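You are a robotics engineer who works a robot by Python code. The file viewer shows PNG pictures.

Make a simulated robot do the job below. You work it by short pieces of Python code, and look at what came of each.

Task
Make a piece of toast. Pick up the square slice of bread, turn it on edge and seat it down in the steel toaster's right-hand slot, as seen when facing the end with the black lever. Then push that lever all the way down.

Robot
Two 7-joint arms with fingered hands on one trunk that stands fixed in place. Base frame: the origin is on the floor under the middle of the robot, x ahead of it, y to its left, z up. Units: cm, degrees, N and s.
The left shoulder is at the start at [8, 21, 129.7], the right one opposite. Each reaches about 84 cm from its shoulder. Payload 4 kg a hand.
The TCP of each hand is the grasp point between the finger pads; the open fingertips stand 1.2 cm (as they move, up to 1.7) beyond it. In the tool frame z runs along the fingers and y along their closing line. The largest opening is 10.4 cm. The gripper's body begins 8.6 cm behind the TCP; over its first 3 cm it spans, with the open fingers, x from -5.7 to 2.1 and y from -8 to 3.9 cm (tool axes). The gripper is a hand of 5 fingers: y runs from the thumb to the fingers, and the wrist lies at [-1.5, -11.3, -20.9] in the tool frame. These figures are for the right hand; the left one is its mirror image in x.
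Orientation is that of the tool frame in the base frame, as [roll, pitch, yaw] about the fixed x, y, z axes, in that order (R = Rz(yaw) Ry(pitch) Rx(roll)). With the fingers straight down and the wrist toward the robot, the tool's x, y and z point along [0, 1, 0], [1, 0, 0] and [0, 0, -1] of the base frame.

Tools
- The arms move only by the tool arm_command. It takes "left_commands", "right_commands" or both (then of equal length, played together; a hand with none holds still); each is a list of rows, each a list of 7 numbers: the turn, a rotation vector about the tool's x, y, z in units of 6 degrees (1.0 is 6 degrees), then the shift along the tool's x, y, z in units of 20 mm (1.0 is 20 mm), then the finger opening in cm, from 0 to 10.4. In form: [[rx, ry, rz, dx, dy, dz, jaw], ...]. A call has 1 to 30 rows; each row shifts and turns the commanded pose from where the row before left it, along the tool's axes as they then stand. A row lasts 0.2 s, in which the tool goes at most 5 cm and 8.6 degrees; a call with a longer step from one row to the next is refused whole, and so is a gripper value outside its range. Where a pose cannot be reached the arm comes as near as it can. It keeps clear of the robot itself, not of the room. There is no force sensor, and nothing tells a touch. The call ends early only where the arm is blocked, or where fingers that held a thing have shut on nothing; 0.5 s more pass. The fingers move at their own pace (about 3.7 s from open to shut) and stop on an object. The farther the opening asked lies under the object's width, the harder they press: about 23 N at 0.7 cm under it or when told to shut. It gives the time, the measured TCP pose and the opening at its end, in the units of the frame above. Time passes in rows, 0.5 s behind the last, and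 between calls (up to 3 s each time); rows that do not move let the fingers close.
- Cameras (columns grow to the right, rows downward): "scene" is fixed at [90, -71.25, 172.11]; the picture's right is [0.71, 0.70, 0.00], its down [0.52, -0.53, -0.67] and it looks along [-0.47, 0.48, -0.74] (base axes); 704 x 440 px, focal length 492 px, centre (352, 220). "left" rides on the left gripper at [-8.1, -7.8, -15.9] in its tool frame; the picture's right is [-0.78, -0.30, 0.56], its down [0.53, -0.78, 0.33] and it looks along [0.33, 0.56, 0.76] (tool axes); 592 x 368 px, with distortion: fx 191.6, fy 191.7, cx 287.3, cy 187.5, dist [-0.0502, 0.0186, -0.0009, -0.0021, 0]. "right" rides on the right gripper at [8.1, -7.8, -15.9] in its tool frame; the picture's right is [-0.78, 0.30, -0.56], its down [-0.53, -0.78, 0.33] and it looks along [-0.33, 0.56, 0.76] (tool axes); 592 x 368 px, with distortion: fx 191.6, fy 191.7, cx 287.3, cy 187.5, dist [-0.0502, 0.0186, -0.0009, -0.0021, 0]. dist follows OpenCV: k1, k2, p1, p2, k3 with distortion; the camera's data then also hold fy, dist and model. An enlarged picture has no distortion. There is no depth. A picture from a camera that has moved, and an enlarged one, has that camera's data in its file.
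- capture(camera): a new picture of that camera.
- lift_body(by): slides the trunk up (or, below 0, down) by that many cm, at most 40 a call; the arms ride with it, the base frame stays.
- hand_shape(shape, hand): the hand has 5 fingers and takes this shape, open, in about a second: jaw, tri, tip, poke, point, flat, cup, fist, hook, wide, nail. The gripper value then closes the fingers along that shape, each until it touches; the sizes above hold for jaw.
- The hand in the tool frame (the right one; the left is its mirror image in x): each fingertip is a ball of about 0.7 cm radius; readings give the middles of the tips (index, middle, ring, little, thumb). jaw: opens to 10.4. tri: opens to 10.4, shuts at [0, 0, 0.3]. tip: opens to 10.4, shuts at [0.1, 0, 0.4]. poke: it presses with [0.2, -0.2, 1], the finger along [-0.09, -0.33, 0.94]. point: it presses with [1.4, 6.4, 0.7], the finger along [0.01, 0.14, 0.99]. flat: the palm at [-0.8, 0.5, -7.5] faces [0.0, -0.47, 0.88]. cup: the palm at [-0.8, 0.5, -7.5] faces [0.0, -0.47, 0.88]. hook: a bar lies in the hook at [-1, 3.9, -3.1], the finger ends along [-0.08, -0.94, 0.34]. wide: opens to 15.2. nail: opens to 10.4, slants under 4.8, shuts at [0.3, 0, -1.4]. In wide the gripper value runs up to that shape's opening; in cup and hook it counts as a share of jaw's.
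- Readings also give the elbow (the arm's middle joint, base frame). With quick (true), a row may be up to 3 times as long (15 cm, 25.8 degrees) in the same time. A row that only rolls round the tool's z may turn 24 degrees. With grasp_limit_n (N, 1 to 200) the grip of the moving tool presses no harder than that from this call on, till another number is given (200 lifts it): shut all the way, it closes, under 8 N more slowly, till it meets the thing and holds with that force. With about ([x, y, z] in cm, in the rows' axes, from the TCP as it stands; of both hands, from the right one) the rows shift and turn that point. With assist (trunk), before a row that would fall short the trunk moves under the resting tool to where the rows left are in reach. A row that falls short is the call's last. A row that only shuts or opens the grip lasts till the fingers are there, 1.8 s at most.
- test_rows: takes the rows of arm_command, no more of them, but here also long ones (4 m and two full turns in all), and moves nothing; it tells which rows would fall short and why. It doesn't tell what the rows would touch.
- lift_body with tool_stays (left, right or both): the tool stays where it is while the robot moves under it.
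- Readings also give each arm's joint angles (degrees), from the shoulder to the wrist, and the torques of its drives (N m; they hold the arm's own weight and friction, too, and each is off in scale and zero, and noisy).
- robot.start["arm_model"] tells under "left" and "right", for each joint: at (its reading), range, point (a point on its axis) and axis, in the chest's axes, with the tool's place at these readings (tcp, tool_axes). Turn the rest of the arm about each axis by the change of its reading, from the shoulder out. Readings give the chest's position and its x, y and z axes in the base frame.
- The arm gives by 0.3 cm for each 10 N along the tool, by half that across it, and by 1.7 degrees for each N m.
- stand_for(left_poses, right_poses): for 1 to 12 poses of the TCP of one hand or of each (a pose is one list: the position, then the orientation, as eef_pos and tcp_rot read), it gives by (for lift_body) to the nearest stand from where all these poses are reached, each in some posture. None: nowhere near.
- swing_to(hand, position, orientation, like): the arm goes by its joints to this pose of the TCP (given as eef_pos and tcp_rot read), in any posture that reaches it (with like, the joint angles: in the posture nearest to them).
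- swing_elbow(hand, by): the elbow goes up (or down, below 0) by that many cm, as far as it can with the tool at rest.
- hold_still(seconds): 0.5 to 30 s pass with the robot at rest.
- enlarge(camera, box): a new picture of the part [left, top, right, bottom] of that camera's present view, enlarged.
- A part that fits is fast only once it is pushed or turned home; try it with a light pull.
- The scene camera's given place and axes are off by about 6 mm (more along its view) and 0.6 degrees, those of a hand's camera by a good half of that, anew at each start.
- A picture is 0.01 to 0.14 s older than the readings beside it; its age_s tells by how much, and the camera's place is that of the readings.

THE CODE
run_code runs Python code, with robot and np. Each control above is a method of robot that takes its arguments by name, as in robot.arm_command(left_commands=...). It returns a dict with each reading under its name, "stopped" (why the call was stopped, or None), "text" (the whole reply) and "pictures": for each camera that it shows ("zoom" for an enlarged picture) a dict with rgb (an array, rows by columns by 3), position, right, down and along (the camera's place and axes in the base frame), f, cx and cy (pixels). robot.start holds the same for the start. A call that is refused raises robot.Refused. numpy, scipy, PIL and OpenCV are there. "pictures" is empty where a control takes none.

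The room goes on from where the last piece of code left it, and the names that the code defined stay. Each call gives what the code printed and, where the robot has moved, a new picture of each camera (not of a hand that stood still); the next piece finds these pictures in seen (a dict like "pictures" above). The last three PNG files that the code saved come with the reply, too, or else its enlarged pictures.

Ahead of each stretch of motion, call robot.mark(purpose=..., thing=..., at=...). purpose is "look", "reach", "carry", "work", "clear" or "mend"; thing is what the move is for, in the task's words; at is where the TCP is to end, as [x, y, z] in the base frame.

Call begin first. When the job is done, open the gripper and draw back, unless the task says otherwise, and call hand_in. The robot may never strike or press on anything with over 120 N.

Request:
begin()

```text
The code runs in /workdir/runs/start0.
time: 0.0
left_eef_pos: [50.6, -4.49, 128.22]
left_tcp_rot: [-179.8, -0.1, 89.9]
left_gripper_width: 10.37
left_shape: jaw
left_fingertips: [[-0.61, 5.8, 0.28], [1.05, 5.93, 0.43], [2.88, 6.04, 0.04], [4.28, 5.66, -1.88], [0.06, -5.98, 0.23]]
left_joint angles: [-3.1, 94.5, -52.4, 79.3, 45.9, -115.4, 60.5]
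left_joint torques: [-0.55, 13.45, 3.25, -0.54, -0.85, 0.57, -0.06]
left_elbow: [38.03, 20.89, 130.99]
right_eef_pos: [35.46, -47.55, 131.07]
right_tcp_rot: [-180.0, -0.2, 90.0]
right_gripper_width: 10.37
right_shape: jaw
right_fingertips: [[0.6, 5.82, 0.33], [-1.07, 5.9, 0.4], [-2.82, 5.84, 0.02], [-4.29, 5.72, -1.9], [0.07, -5.86, 0.14]]
right_joint angles: [84.3, 85.1, -27.4, 91.4, 82.6, -115.3, -0.3]
right_joint torques: [1.53, 13.27, 3.55, -1.75, -0.03, 0.75, -0.15]
right_elbow: [10.01, -50.91, 125.18]
trunk travel left (down, up): [-67.2, 16.8]
chest position: [0.26, -0.18, 129.68]
chest axes: [[1.0, 0.0, -0.0023], [0.0, 1.0, 0.0016], [0.0023, -0.0016, 1.0]]
at 0 s; pictures: scene, right, left
```

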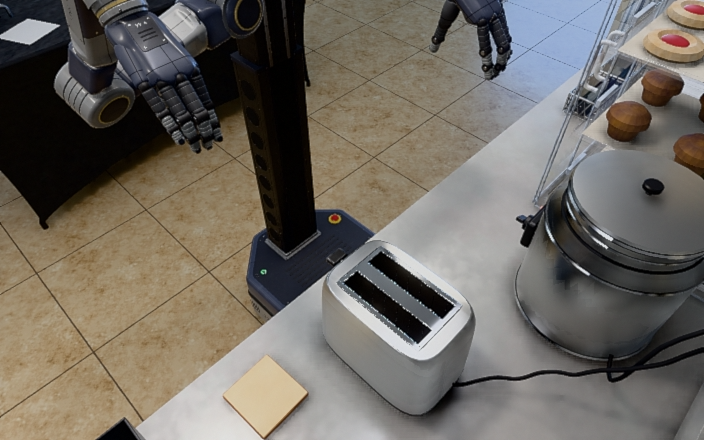

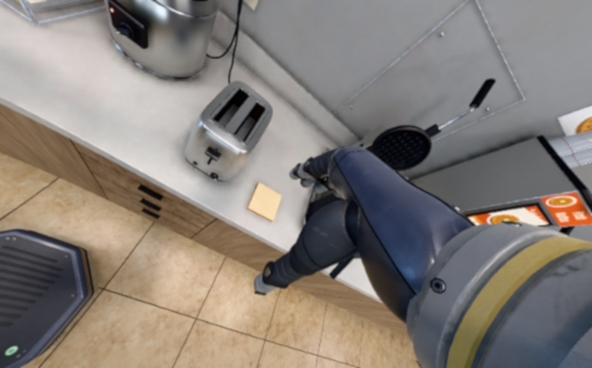

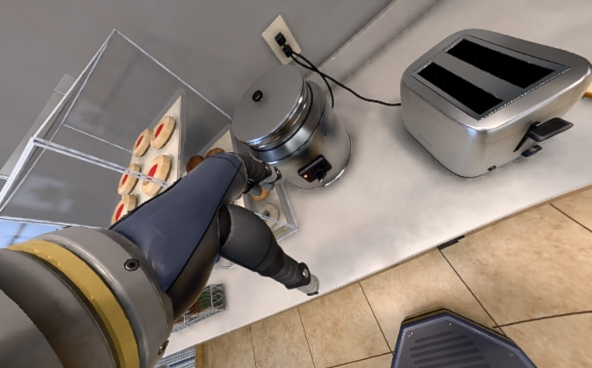

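```python
import json
print(robot.start.keys())
print(json.dumps(robot.start["arm_model"], default=lambda o: np.array(o).tolist()))
for k,p in robot.start["pictures"].items():
    print(k,{a:(b if a!='rgb' else b.shape) for a,b in p.items()})
z1=robot.enlarge(camera="scene",box=[200,330,330,440])
z2=robot.enlarge(camera="scene",box=[300,225,500,425])
z3=robot.enlarge(camera="right",box=[170,70,310,230])
for z in (z1,z2,z3):
    p=z['pictures']['zoom'];print({a:(b if a!='rgb' else b.shape) for a,b in p.items()})
```

```text
dict_keys(['stopped', 'text', 'time', 'left_eef_pos', 'left_tcp_rot', 'left_gripper_width', 'left_shape', 'left_fingertips', 'left_joint angles', 'left_joint torques', 'left_elbow', 'right_eef_pos', 'right_tcp_rot', 'right_gripper_width', 'right_shape', 'right_fingertips', 'right_joint angles', 'right_joint torques', 'right_elbow', 'trunk travel left (down, up)', 'chest position', 'chest axes', 'pictures', 'arm_model'])
{"left": {"at": [-3.11, 94.49, -52.44, 79.26, 45.88, -115.44, 60.45], "range": [[-107.0, 107.0], [-66.0, 124.0], [-147.0, 147.0], [2.0, 147.0], [-164.0, 164.0], [-115.0, 115.0], [-172.0, 172.0]], "point": [[7.68, 21.22, 6.99], [7.7, 21.21, -0.01], [16.66, 20.73, 0.72], [37.74, 21.17, 1.2], [36.66, 13.45, 7.15], [38.6, -2.54, 19.66], [42.83, -2.56, 14.08]], "axis": [[-0.0023, 0.0016, 1.0], [-0.0543, -0.9985, 0.0015], [-0.9953, 0.054, -0.0807], [0.0307, -0.6134, -0.7892], [-0.095, 0.7842, -0.6132], [-0.6929, -0.4944, -0.5249], [-0.6046, 0.0018, 0.7965]], "slides": [false, false, false, false, false, false, false], "tcp": [50.02, -4.09, -1.22], "tool_axes": [[-0.0001, 1.0, -0.0023], [1.0, 0.0001, 0.0035], [0.0035, -0.0023, -1.0]]}, "right": {"at": [84.31, 85.14, -27.44, 91.41, 82.55, -115.35, -0.28], "range": [[-107.0, 107.0], [-66.0, 124.0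], [-147.0, 147.0], [2.0, 147.0], [-164.0, 164.0], [-115.0, 115.0], [-172.0, 172.0]], "point": [[7.68, -20.78, 7.06], [7.7, -20.79, 0.06], [8.59, -29.71, -0.68], [9.74, -50.48, -4.19], [13.95, -48.53, 4.45], [23.36, -48.59, 22.54], [27.59, -48.6, 16.97]], "axis": [[0.0023, -0.0016, -1.0], [-0.9951, -0.0992, -0.0022], [0.099, -0.9916, -0.0828], [-0.8803, -0.1261, 0.4574], [0.4614, -0.0032, 0.8872], [-0.0046, -1.0, -0.0012], [0.6043, -0.0019, -0.7968]], "slides": [false, false, false, false, false, false, false], "tcp": [34.77, -47.14, 1.65], "tool_axes": [[0.0007, 1.0, -0.0018], [1.0, -0.0007, 0.0031], [0.0031, -0.0018, -1.0]]}}
scene {'position': array([ 90.  , -71.25, 172.11]), 'right': array([0.7143, 0.6998, 0.    ]), 'down': array([ 0.5209, -0.5317, -0.6678]), 'along': array([-0.4673,  0.477 , -0.7444]), 'f': 492.0, 'cx': 352.0, 'cy': 220.0, 'age_s': 0.114, 'rgb': (440, 704, 3)}
right {'position': array([ 27.65, -39.38, 146.94]), 'right': array([ 0.2964, -0.7776,  0.5546]), 'down': array([-0.7774, -0.5337, -0.3328]), 'along': array([ 0.5547, -0.3326, -0.7626]), 'f': 191.6, 'cx': 287.3, 'cy': 187.5, 'fy': 191.7, 'dist': array([-0.0502,  0.0186, -0.0009, -0.0021,  0.    ]), 'model': 'radial', 'age_s': 0.114, 'rgb': (368, 592, 3)}
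left {'position': array([ 42.78, -12.59, 144.03]), 'right': array([-0.2973, -0.7767, -0.5553]), 'down': array([-0.7781,  0.5342, -0.3303]), 'along': array([ 0.5532,  0.3339, -0.7632]), 'f': 191.6, 'cx': 287.3, 'cy': 187.5, 'fy': 191.7, 'dist': array([-0.0502,  0.0186, -0.0009, -0.0021,  0.    ]), 'model': 'radial', 'age_s': 0.12, 'rgb': (368, 592, 3)}
{'position': array([ 90.  , -71.25, 172.11]), 'right': array([0.7143, 0.6998, 0.    ]), 'down': array([ 0.5209, -0.5317, -0.6678]), 'along': array([-0.4673,  0.477 , -0.7444]), 'f': 1968.2, 'cx': 700.0, 'cy': -440.0, 'age_s': 0.114, 'rgb': (440, 704, 3)}
{'position': array([ 90.  , -71.25, 172.11]), 'right': array([0.7143, 0.6998, 0.    ]), 'down': array([ 0.5209, -0.5317, -0.6678]), 'along': array([-0.4673,  0.477 , -0.7444]), 'f': 1082.5, 'cx': 246.4, 'cy': -11.0, 'age_s': 0.114, 'rgb': (440, 704, 3)}
{'position': array([ 27.65, -39.38, 146.94]), 'right': array([ 0.2964, -0.7776,  0.5546]), 'down': array([-0.7774, -0.5337, -0.3328]), 'along': array([ 0.5547, -0.3326, -0.7626]), 'f': 437.5, 'cx': 406.2, 'cy': 274.3, 'age_s': 0.114, 'rgb': (373, 592, 3)}
at 0 s; pictures: 002_zoom.png, 003_zoom.png, 004_zoom.png
```

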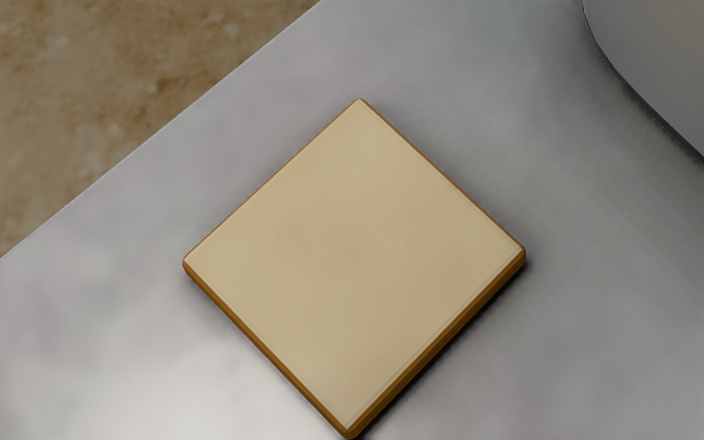

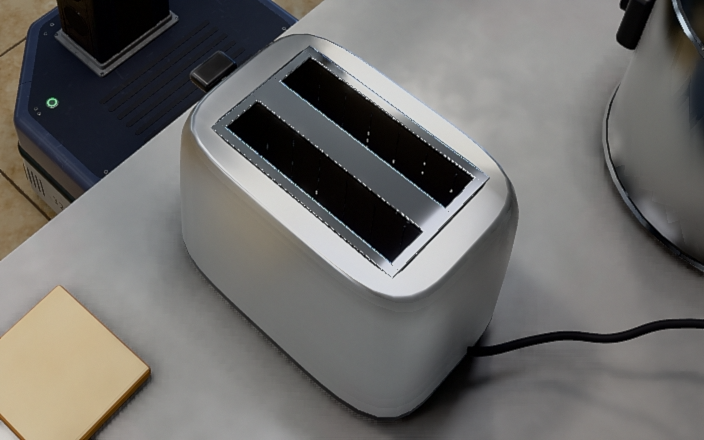

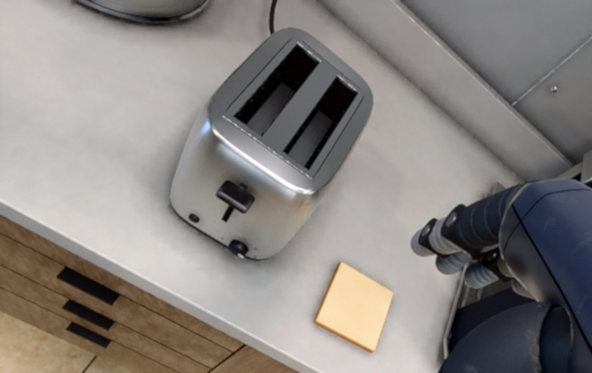

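```python
from PIL import Image
Z={}
def zoom(name,cam,box,scale=2):
    z=robot.enlarge(camera=cam,box=box)['pictures']['zoom']
    Z[name]=z
    im=Image.fromarray(z['rgb']); im=im.resize((im.width*scale,im.height*scale),Image.BICUBIC); im.save(name+'.png')
    print(name,z['f'],z['cx'],z['cy'],z['rgb'].shape)
    return z
Z['sb']=z1['pictures']['zoom']
zoom('st','scene',[320,235,480,355]);zoom('rt','right',[185,75,280,185]);zoom('lt','left',[400,15,592,185]);
```

```text
st 1804.2 176.0 -55.0 (440, 704, 3)
rt 636.6 481.2 381.2 (373, 592, 3)
lt 405.6 -67.4 377.4 (373, 592, 3)
at 0 s; pictures: st.png, rt.png, lt.png
```

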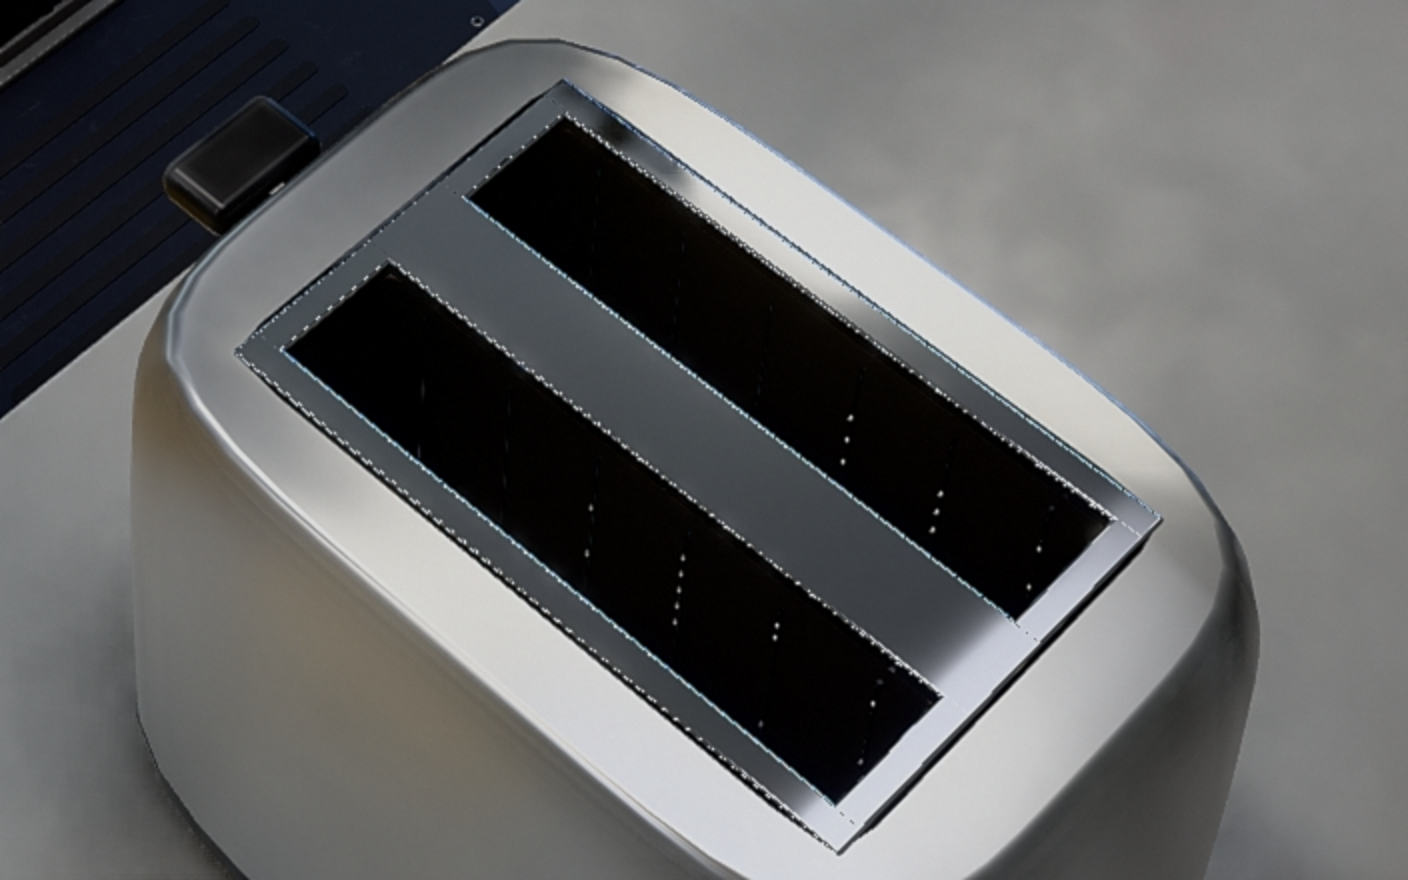

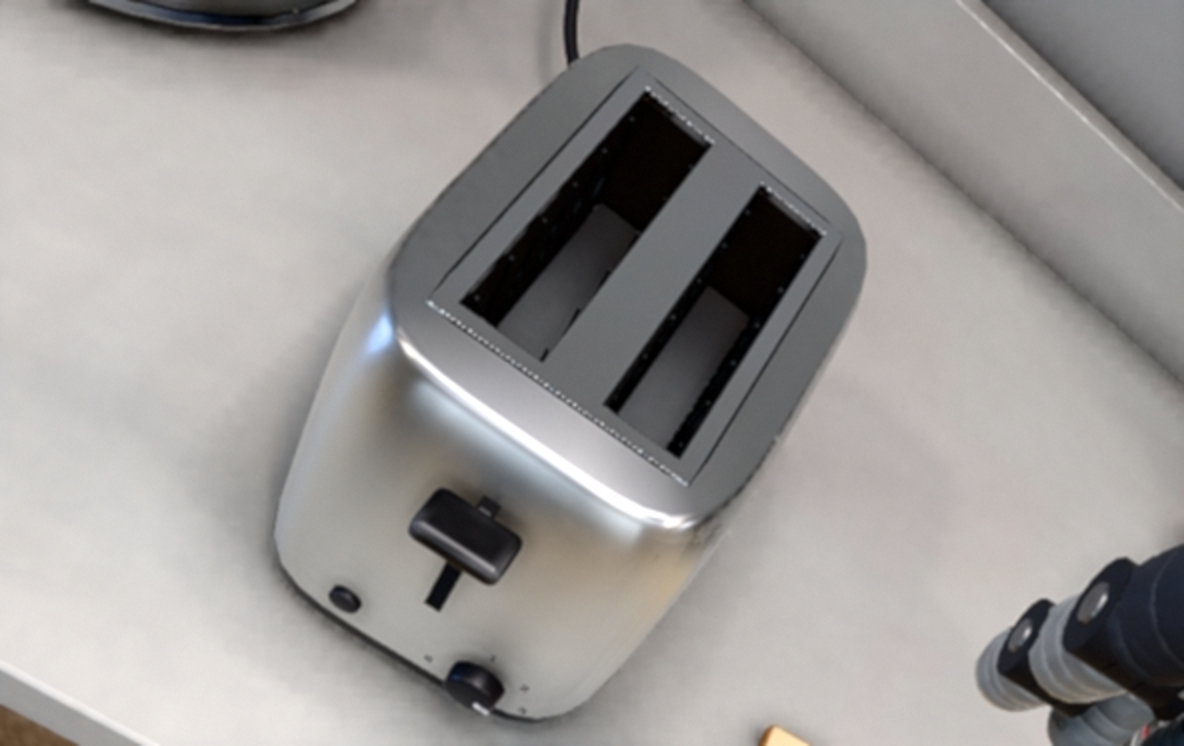

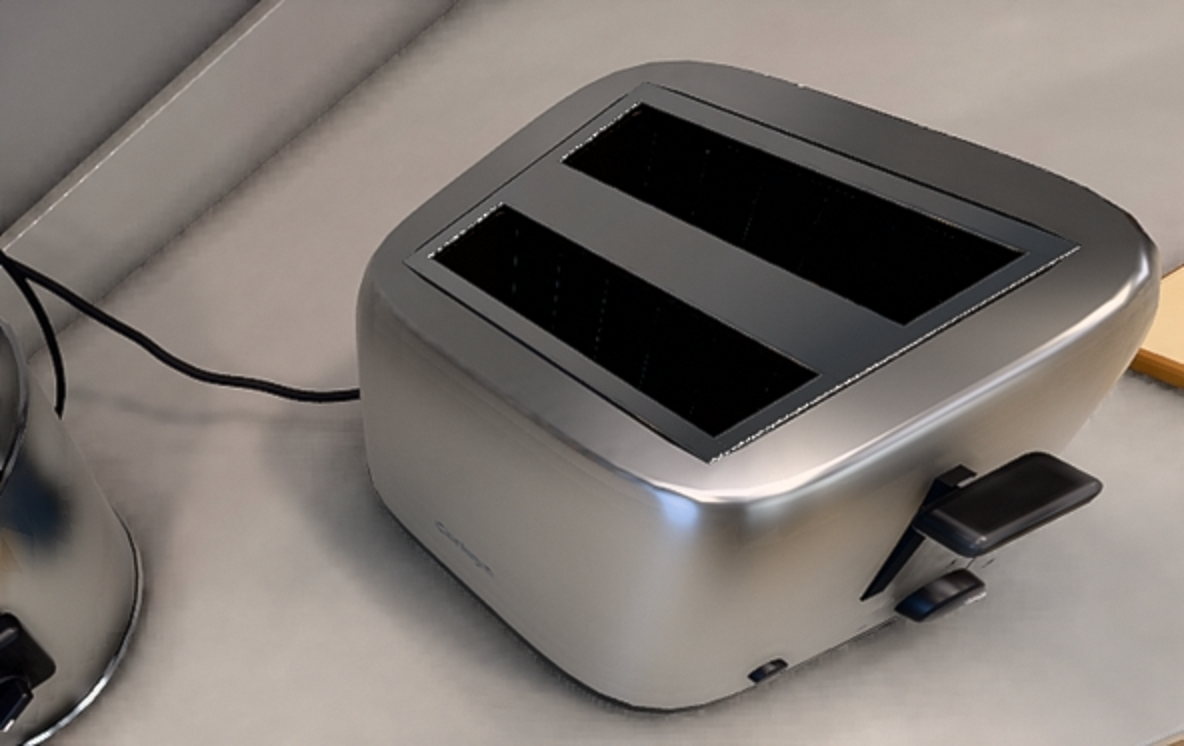

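```python
import cv2
from scipy.spatial.transform import Rotation as Rot
np.set_printoptions(precision=2,suppress=True)
def ray(c,u,v,s=1):
    u=(u+0.5)/s-0.5; v=(v+0.5)/s-0.5
    if c.get('dist') is not None:
        K=np.array([[c['f'],0,c['cx']],[0,c.get('fy',c['f']),c['cy']],[0,0,1]])
        x,y=cv2.undistortPoints(np.array([[[u,v]]],float),K,np.array(c['dist']))[0,0]
    else:
        x=(u-c['cx'])/c['f']; y=(v-c['cy'])/c['f']
    d=np.array(c['along'])+x*np.array(c['right'])+y*np.array(c['down'])
    return np.array(c['position'],float),d/np.linalg.norm(d)
def tri(*rs):
    A=np.zeros((3,3));b=np.zeros(3)
    for o,d in rs:
        M=np.eye(3)-np.outer(d,d);A+=M;b+=M@o
    p=np.linalg.solve(A,b)
    return p,np.array([np.linalg.norm(np.cross(p-o,d)) for o,d in rs])
def onz(r,z):
    o,d=r; return o+d*(z-o[2])/d[2]
def proj(c,P,s=1):
    P=np.atleast_2d(np.array(P,float))-c['position']
    Q=np.stack([P@c['right'],P@c['down'],P@c['along']],1)
    K=np.array([[c['f'],0,c['cx']],[0,c.get('fy',c['f']),c['cy']],[0,0,1]])
    D=np.array(c['dist']) if c.get('dist') is not None else np.zeros(5)
    uv=cv2.projectPoints(Q,np.zeros(3),np.zeros(3),K,D)[0][:,0]
    return (uv+0.5)*s-0.5
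obs={
'R_near_r':dict(st=(283,349),rt=(679,459),lt=(1025,253)),
'R_near_l':dict(st=(390,263),rt=(604,405),lt=(903,326)),
'R_far_l':dict(st=(943,697),rt=(763,185),lt=(561,162)),
'R_far_r':dict(st=(836,805),rt=(826,234),lt=(641,101)),
'L_near_r':dict(st=(467,198),rt=(543,362),lt=(821,374)),
'L_near_l':dict(st=(567,116),rt=(460,303),lt=(714,438)),
'L_far_l':dict(st=(1114,519),rt=(647,89),lt=(429,258)),
'L_far_r':dict(st=(1016,622),rt=(713,143),lt=(504,202)),
}
for k,o in obs.items():
    print(k,*tri(*[ray(Z[n],*uv,2) for n,uv in o.items()]))
zoom('rb','right',[235,170,295,232]);zoom('rl','right',[195,135,235,185]);zoom('ll','left',[500,100,592,175]);
```

```text
R_near_r [ 58.63 -41.05 109.4 ] [0.24 0.35 0.21]
R_near_l [ 58.66 -37.88 109.35] [0.22 0.35 0.24]
R_far_l [ 73.47 -37.86 109.28] [0.16 0.41 0.36]
R_far_r [ 73.5  -41.07 109.35] [0.2  0.45 0.35]
L_near_r [ 58.63 -35.48 109.39] [0.21 0.33 0.21]
L_near_l [ 58.63 -32.27 109.35] [0.19 0.32 0.22]
L_far_l [ 73.45 -32.21 109.31] [0.19 0.42 0.34]
L_far_r [ 73.47 -35.46 109.32] [0.23 0.46 0.34]
rb 1149.3 430.0 105.0 (373, 592, 3)
rl 1415.0 833.5 391.2 (373, 592, 3)
ll 913.3 -892.9 431.2 (373, 592, 3)
at 0 s; pictures: rb.png, rl.png, ll.png
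```

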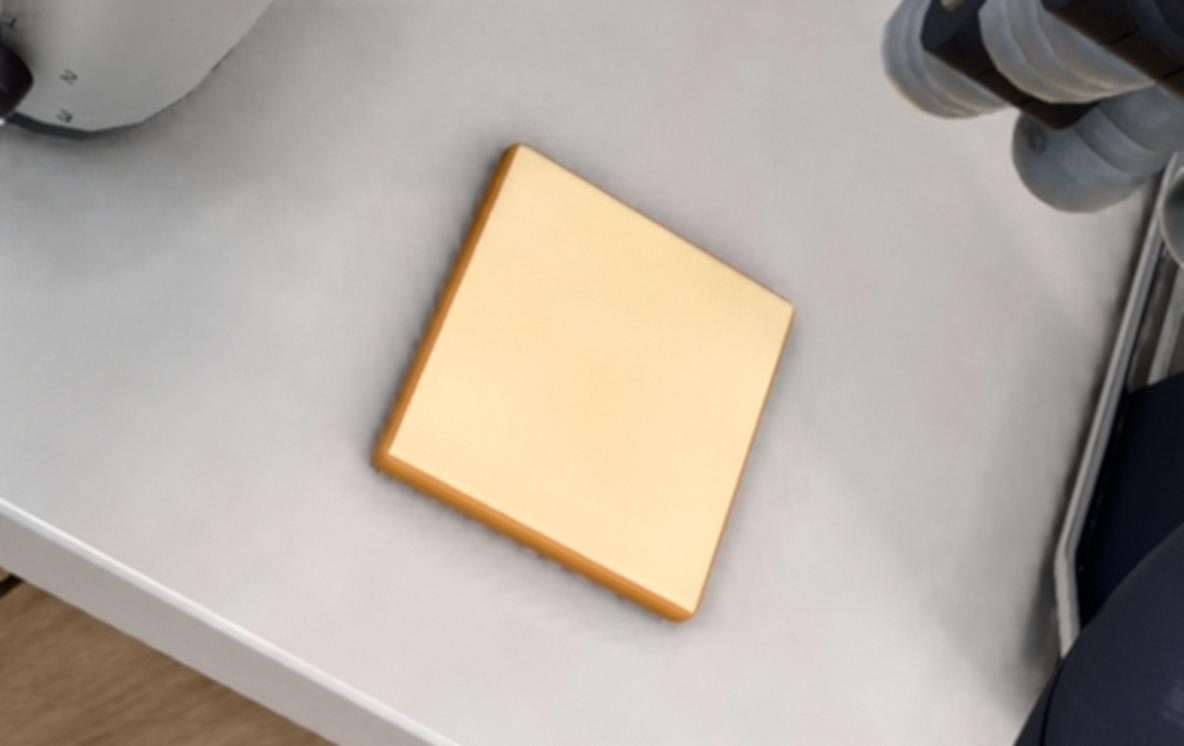

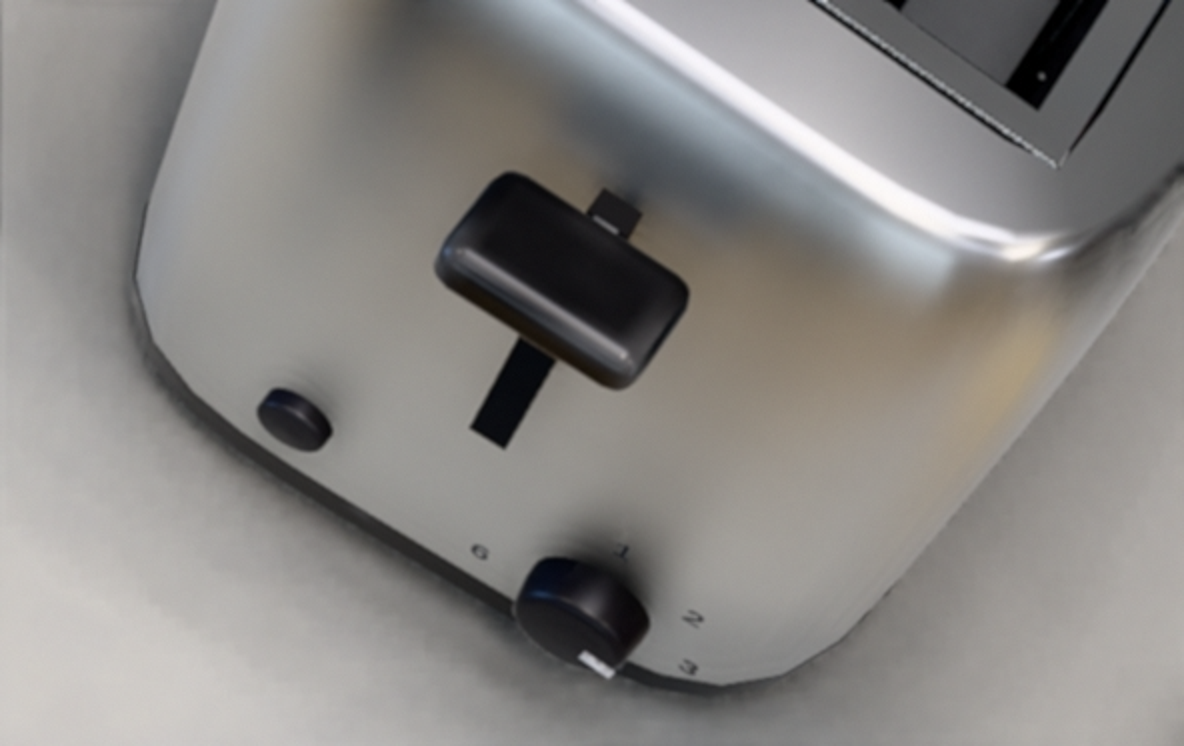

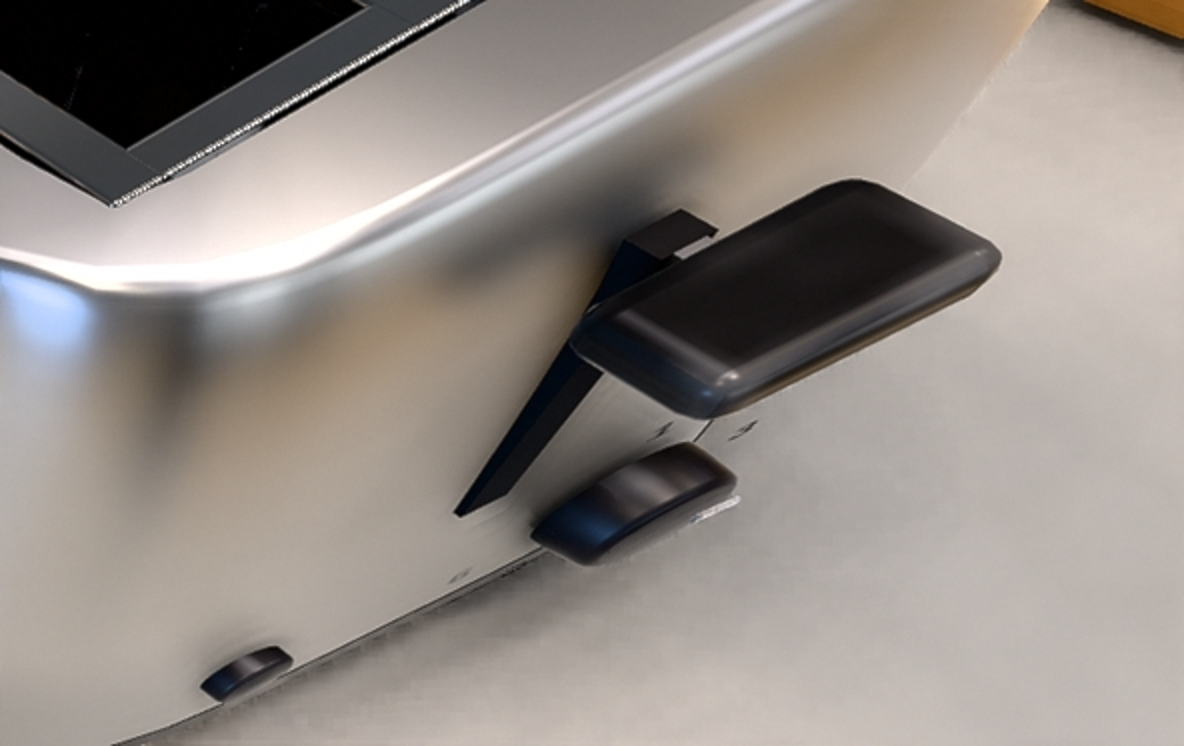

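```python
S={'sb':1}
obs.update({
'B_near_l':dict(sb=(361,98),rb=(388,453)),
'B_near_r':dict(sb=(184,260),rb=(694,614)),
'B_far_l':dict(sb=(524,250),rb=(521,143)),
'B_far_r':dict(sb=(347,429),rb=(795,307)),
'lever_top':dict(st=(238,152),rl=(568,266),ll=(785,280)),
'track_bot_l':dict(rl=(471,429),ll=(461,517)),
'track_bot_r':dict(rl=(505,449),ll=(508,494)),
'track_top_l':dict(rl=(605,188),ll=(622,240)),
'track_top_r':dict(rl=(642,211),ll=(681,208)),
'dial_mark':dict(rl=(610,674),ll=(738,499)),
'button':dict(rl=(289,423),ll=(254,681)),
})
for k,o in obs.items():
    print(k,*tri(*[ray(Z[n],*uv,S.get(n,2)) for n,uv in o.items()]))
# bundle adjust with priors
from scipy.optimize import least_squares
camof=lambda n:{'s':0,'r':1,'l':2}[n[0]]
def corr(c,p):
    c=dict(c); R=Rot.from_rotvec(np.radians(p[3:6])).as_matrix()
    c['position']=np.array(c['position'])+p[:3]
    for k in('right','down','along'): c[k]=R@np.array(c[k])
    return c
keys=list(obs)
P0=np.array([tri(*[ray(Z[n],*uv,S.get(n,2)) for n,uv in obs[k].items()])[0] for k in keys])
sig=np.array([[.45,.45,.5,.4,.4,.4],[.25]*3+[.25]*3,[.25]*3+[.25]*3])
def res(x):
    cp=x[:18].reshape(3,6);P=x[18:].reshape(-1,3);r=list((cp/sig).ravel())
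    for k,p in zip(keys,P):
        for n,uv in obs[k].items():
            s=S.get(n,2)
            r+=list((proj(corr(Z[n],cp[camof(n)]),p,s)[0]-uv)/(2 if k[0] in 'RLB' else 6))
    return np.array(r)
sol=least_squares(res,np.r_[np.zeros(18),P0.ravel()])
print(sol.cost); CP=sol.x[:18].reshape(3,6);print(CP)
PT=dict(zip(keys,sol.x[18:].reshape(-1,3)))
for k in keys: print(k,PT[k])
zoom('sw','scene',[0,250,330,440]);zoom('rw','right',[240,90,460,300]);zoom('sh','scene',[90,20,260,170]);
```

```text
R_near_r [ 58.63 -41.05 109.4 ] [0.24 0.35 0.21]
R_near_l [ 58.66 -37.88 109.35] [0.22 0.35 0.24]
R_far_l [ 73.47 -37.86 109.28] [0.16 0.41 0.36]
R_far_r [ 73.5  -41.07 109.35] [0.2  0.45 0.35]
L_near_r [ 58.63 -35.48 109.39] [0.21 0.33 0.21]
L_near_l [ 58.63 -32.27 109.35] [0.19 0.32 0.22]
L_far_l [ 73.45 -32.21 109.31] [0.19 0.42 0.34]
L_far_r [ 73.47 -35.46 109.32] [0.23 0.46 0.34]
B_near_l [ 51.89 -53.08  93.07] [0.19 0.19]
B_near_r [ 52.36 -62.68  93.12] [0.2 0.2]
B_far_l [ 61.96 -52.62  93.11] [0.24 0.24]
B_far_r [ 62.38 -62.17  93.21] [0.24 0.24]
lever_top [ 52.8  -36.68 106.83] [0.28 0.32 0.12]
track_bot_l [ 53.82 -36.16  99.12] [0.18 0.18]
track_bot_r [ 53.79 -36.81  99.2 ] [0.19 0.19]
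track_top_l [ 54.41 -36.13 106.91] [0.19 0.19]
track_top_r [ 54.38 -36.78 107.01] [0.18 0.18]
dial_mark [ 52.7  -40.45  95.98] [0.18 0.18]
button [ 53.53 -33.47  96.23] [0.19 0.19]
6.246773105491517
[[ 0.03  0.22 -0.11 -0.1   0.03 -0.06]
 [-0.   -0.18 -0.24 -0.02  0.19 -0.17]
 [-0.01  0.11  0.27 -0.05 -0.16  0.08]]
R_near_r [ 58.69 -41.17 109.31]
R_near_l [ 58.73 -37.99 109.24]
R_far_l [ 73.59 -37.96 109.2 ]
R_far_r [ 73.59 -41.19 109.26]
L_near_r [ 58.72 -35.6  109.27]
L_near_l [ 58.73 -32.38 109.21]
L_far_l [ 73.58 -32.32 109.18]
L_far_r [ 73.6 -35.6 109.2]
B_near_l [ 51.74 -53.14  92.85]
B_near_r [ 52.17 -62.73  92.89]
B_far_l [ 61.82 -52.69  92.83]
B_far_r [ 62.2  -62.24  92.92]
lever_top [ 52.87 -36.77 106.72]
track_bot_l [ 54.05 -36.48  98.43]
track_bot_r [ 54.02 -37.14  98.53]
track_top_l [ 54.64 -36.46 106.36]
track_top_r [ 54.6  -37.1  106.48]
dial_mark [ 52.9  -40.81  95.31]
button [ 53.78 -33.76  95.45]
sw 1049.7 750.9 -29.3 (440, 704, 3)
rw 327.9 182.8 172.6 (373, 592, 3)
sh 1443.3 871.2 586.7 (440, 704, 3)
at 0 s; pictures: sw.png, rw.png, sh.png
```

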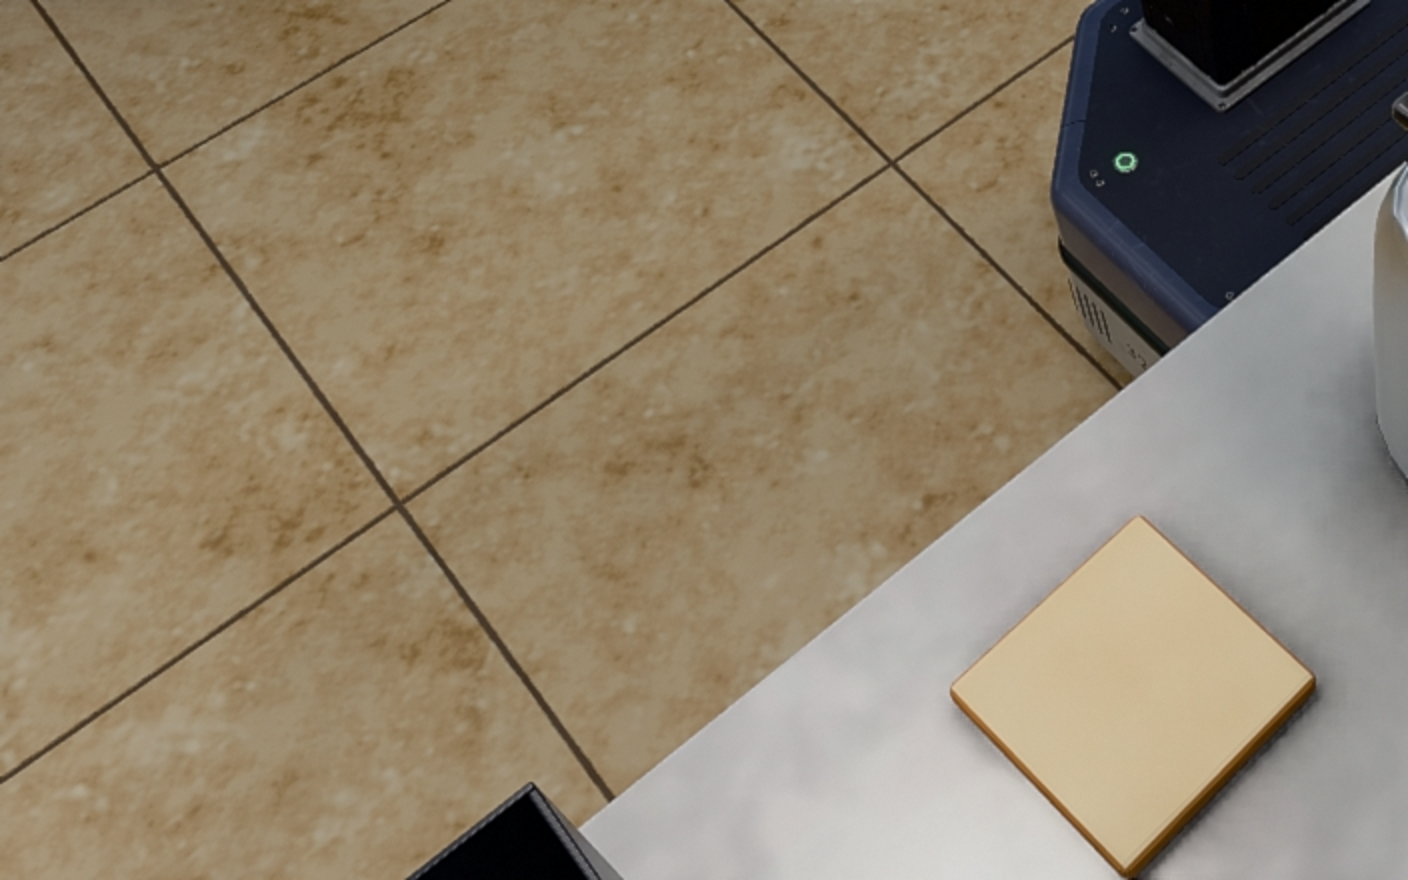

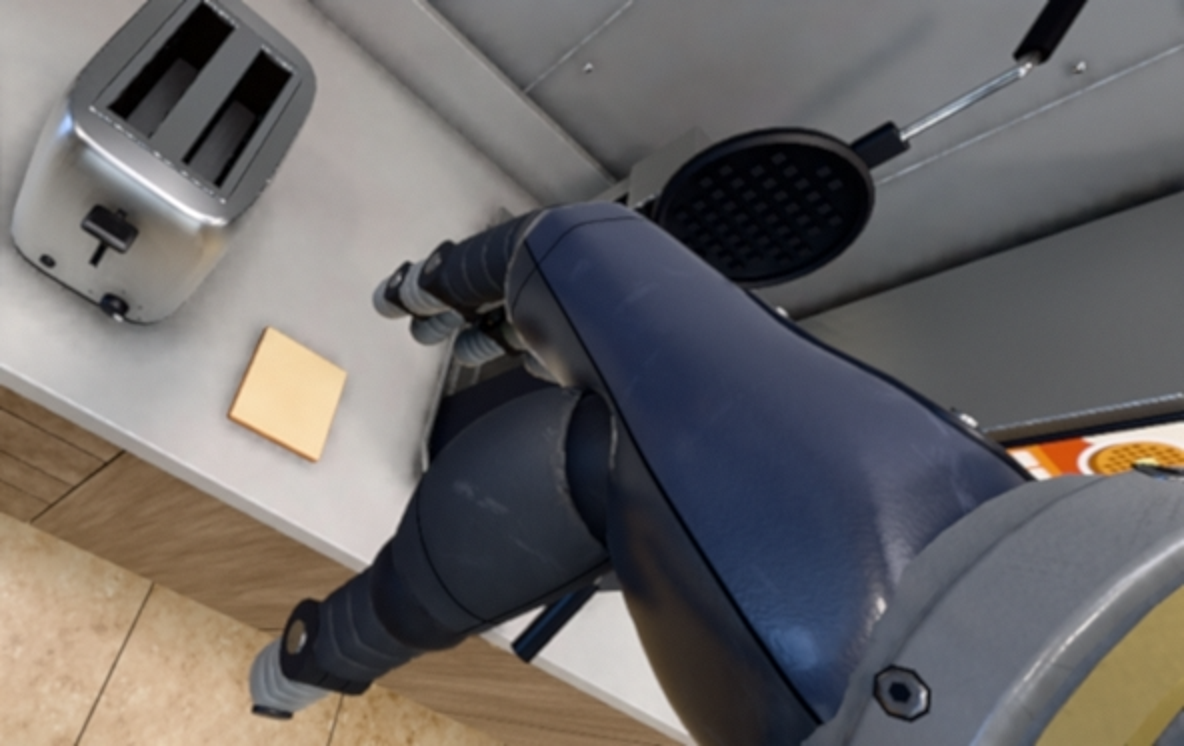

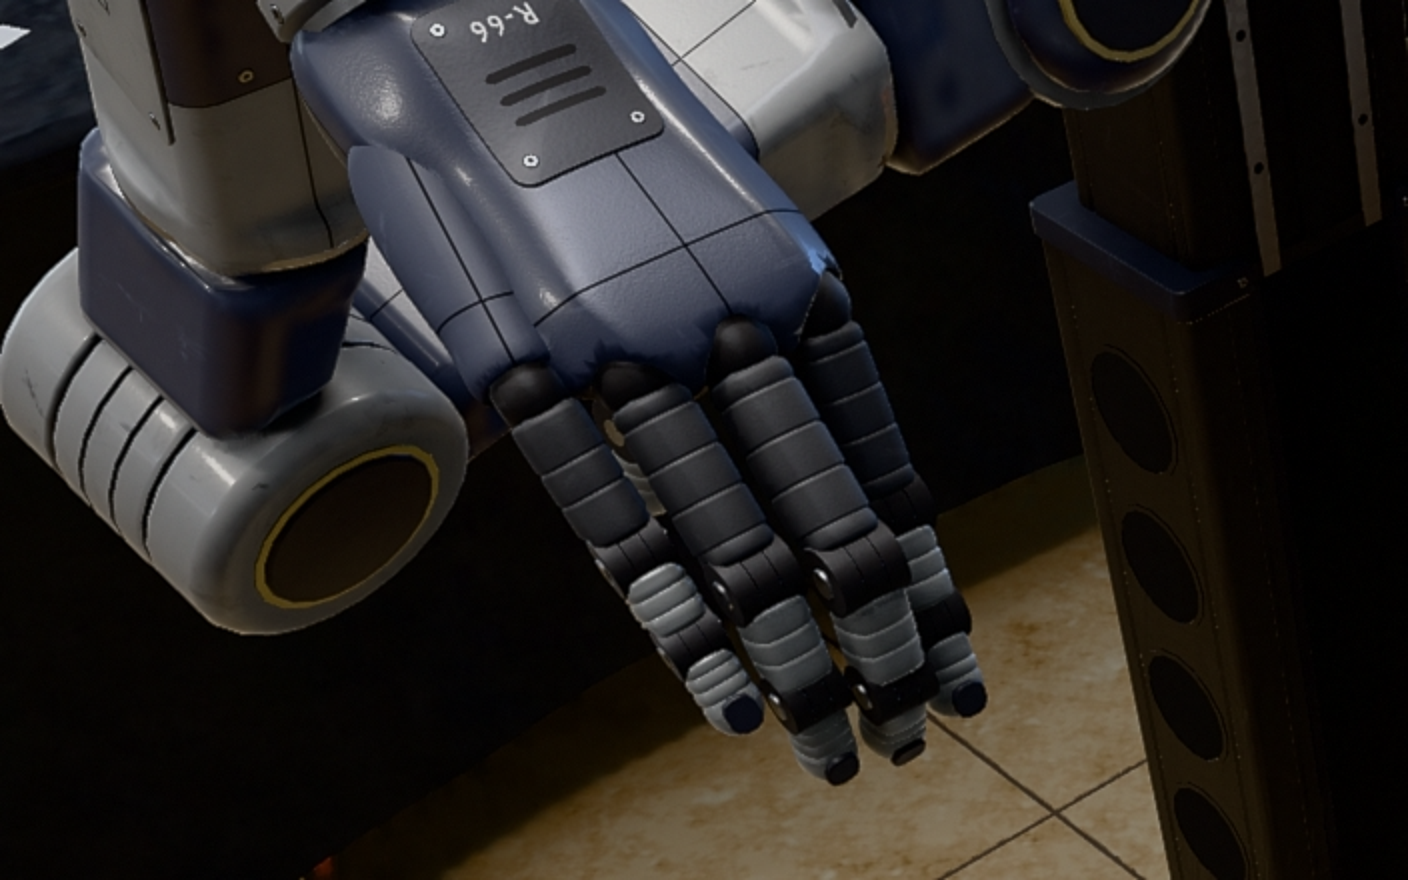

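```python
def C(n): return corr(Z[n],CP[camof(n)])
def onx(r,x):
    o,d=r; return o+d*(x-o[0])/d[0]
def ony(r,y):
    o,d=r; return o+d*(y-o[1])/d[1]
print('slot floor',onx(ray(C('rt'),598,204,2),73.5),onx(ray(C('rt'),709,286,2),73.5),onx(ray(C('rt'),748,318,2),73.5))
for uv in [(580,828),(1000,488),(1380,185)]: print('edge',onz(ray(C('sw'),*uv,2),91.7))
for uv in [(0,500),(450,744)]: print('edge r',onz(ray(C('rb'),*uv,2),91.7))
print('tray',tri(ray(C('sw'),531,785,2),ray(C('rb'),1066,553,2)))
for z in (92,100,105,110): print('handle',z,onz(ray(C('rw'),520,650,2),z))
for uv in [(183,245),(260,330),(350,405),(400,420)]: print('toaster base',onz(ray(corr(z2['pictures']['zoom'],CP[0]),*uv),91.7))
zoom('s1','scene',[270,375,320,415]);zoom('s2','scene',[240,410,290,440]);zoom('r1','right',[243,200,280,226]);
```

```text
slot floor [ 73.5  -32.65 102.59] [ 73.5 -38.4 102.8] [ 73.5  -40.59 102.72]
edge [ 46.06 -75.42  91.7 ]
edge [ 46.04 -56.15  91.7 ]
edge [ 46.22 -34.53  91.7 ]
edge r [ 46.23 -45.54  91.7 ]
edge r [ 46.22 -58.23  91.7 ]
tray (array([ 52.71, -71.39, 103.53]), array([4.31, 4.31]))
handle 92 [ 45.63 -92.63  92.  ]
handle 100 [ 43.   -84.87 100.  ]
handle 105 [ 41.35 -80.01 105.  ]
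handle 110 [ 39.71 -75.16 110.  ]
toaster base [ 55.69 -43.53  91.7 ]
toaster base [ 65.29 -44.39  91.7 ]
toaster base [ 74.09 -43.92  91.7 ]
toaster base [ 77.43 -42.19  91.7 ]
s1 5412.5 979.0 -1705.0 (440, 704, 3)
s2 6928.0 1577.0 -2657.6 (440, 704, 3)
r1 2742.7 666.1 -179.5 (373, 592, 3)
at 0 s; pictures: s1.png, s2.png, r1.png
```

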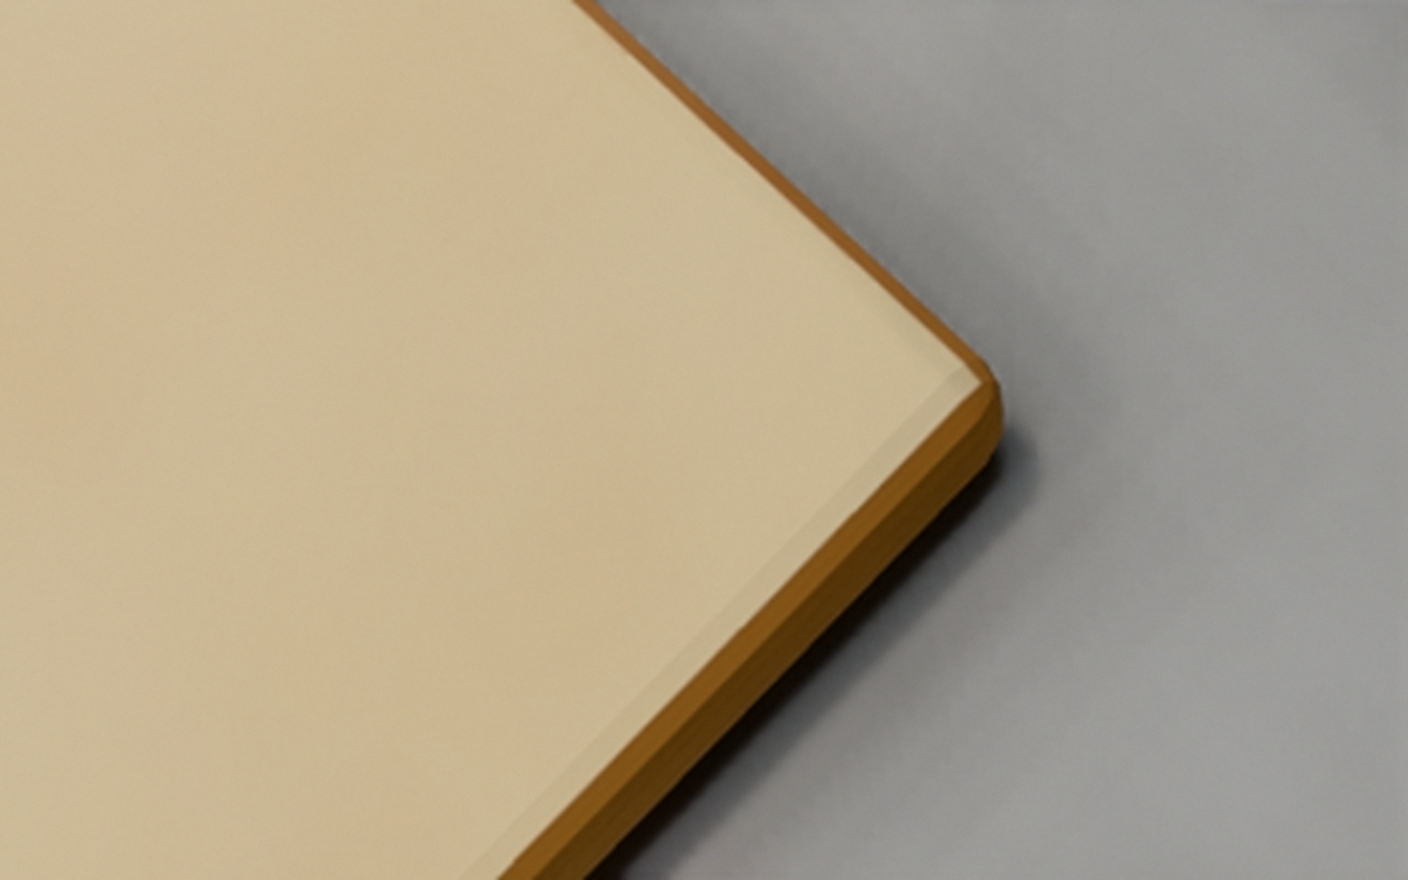

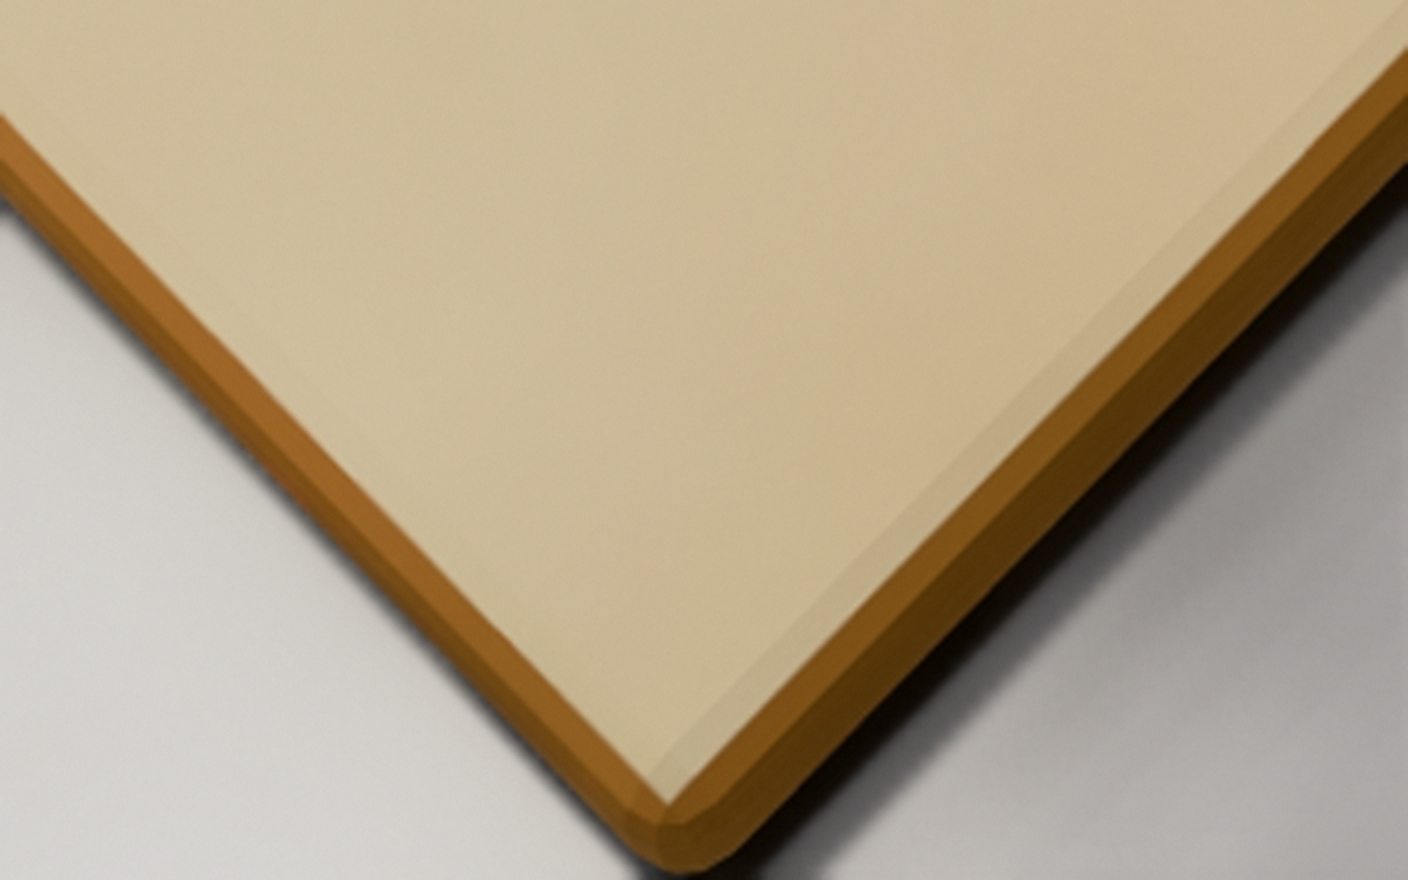

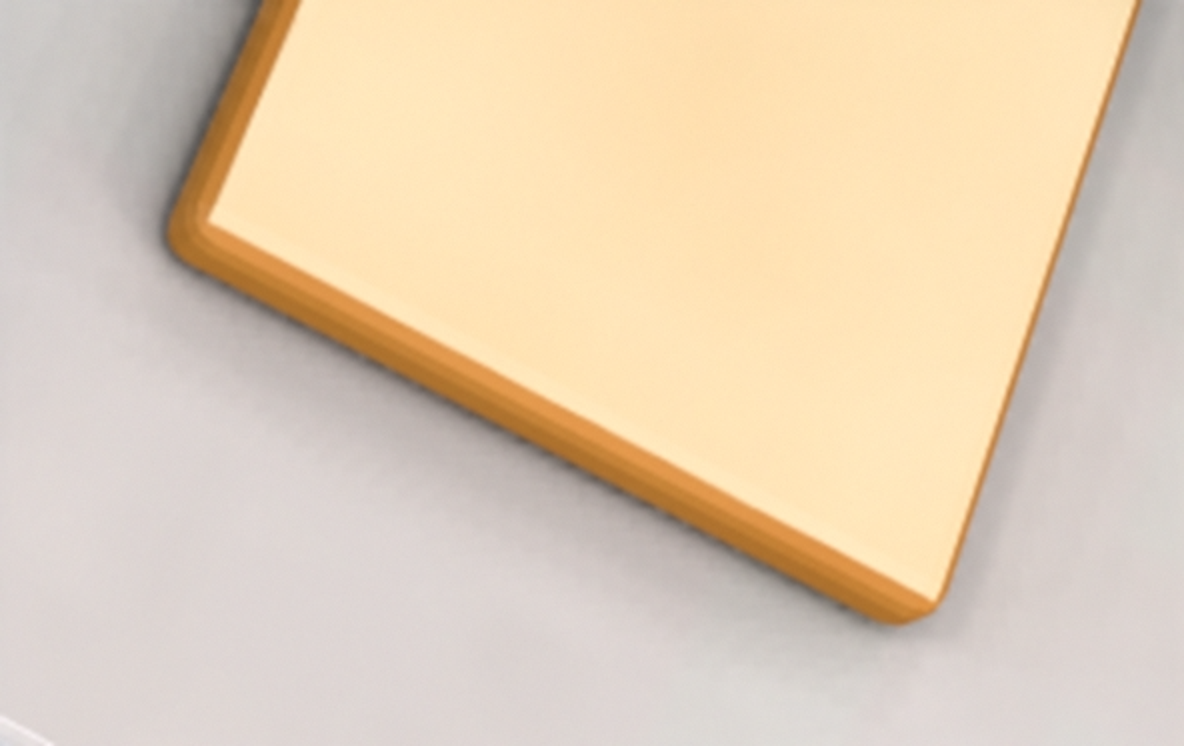

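```python
from scipy.spatial.transform import Slerp, RotationSpline
from scipy.interpolate import PchipInterpolator, CubicSpline
def RPY(a): return Rot.from_euler('xyz',a,degrees=True)
def Rx(a): return Rot.from_euler('x',a,degrees=True)
def Ry(a): return Rot.from_euler('y',a,degrees=True)
def Rz(a): return Rot.from_euler('z',a,degrees=True)
DOWN=RPY([180,0,90])
def pose(r,h='right'): return np.array(r[h+'_eef_pos'],float),RPY(r[h+'_tcp_rot'])
def mkrows(start,poses,jaws):
    p,R=start;rows=[]
    jaws=np.broadcast_to(jaws,(len(poses),))
    for (q,Q),j in zip(poses,jaws):
        rv=np.degrees((R.inv()*Q).as_rotvec())/6; d=R.inv().apply(np.array(q)-p)/2
        rows.append([float(x) for x in (*rv,*d,j)]); p,R=np.array(q,float),Q
    return rows
cur=pose(robot.start)
G=(np.array([57.1,-60.6,92.8]),Rz(2.4)*DOWN)
up=lambda P,h:(P[0]+[0,0,h],P[1])
I=(np.array([65.8,-39.5,111.5]),Rx(-84)*DOWN)
print(robot.test_rows(right_commands=mkrows(cur,[up(G,8),G,up(G,10),(np.array([61,-52,119]),Rx(-45)*DOWN),up(I,9),I,up(I,8),(np.array([52.5,-36.8,114]),Ry(-45)*DOWN),(np.array([52.5,-36.8,100]),Ry(-45)*DOWN)],10.4))['text'])
I2=(np.array([65.3,-39.5,113]),Rx(70)*DOWN)
print(robot.test_rows(right_commands=mkrows(cur,[up(G,8),G,up(G,10),up(I2,9),I2],10.4))['text'])
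sc=corr(robot.start['pictures']['scene'],CP[0])
for uv in [(516,290),(530,322),(560,347),(600,358)]: print('kettle base',onz(ray(sc,*uv),91.7))
lc=corr(robot.start['pictures']['left'],CP[2])
print('kettle knob',tri(ray(sc,521,219),ray(lc,321,177)))
```

```text
every row is in reach
right fingertips at the last pose, as now bent (base frame): [[56.6, -36.2, 103.9], [56.7, -37.9, 103.9], [56.5, -39.6, 104.2], [55.0, -41.1, 105.4], [48.2, -36.8, 95.7]]
right hand would fall short: row 5 (row 5: joint 4 at its end (1 is at the shoulder); short by 3.4 cm and 0.0 degrees; the last pose is in reach with the trunk moved by -5.0 cm; with assist the robot looks for a place from which the rows are in reach)
right fingertips at the last pose, as now bent (base frame): [[70.9, -39.0, 113.5], [71.0, -39.5, 111.8], [71.0, -40.4, 110.4], [70.8, -42.7, 109.6], [59.2, -39.3, 112.9]]
kettle base [ 75.24 -10.52  91.7 ]
kettle base [ 80.89 -14.84  91.7 ]
kettle base [ 87.35 -15.57  91.7 ]
kettle base [ 93.4 -12.6  91.7]
kettle knob (array([ 69.44,  -4.35, 102.98]), array([0.13, 0.13]))
at 0 s; pictures: scene
```

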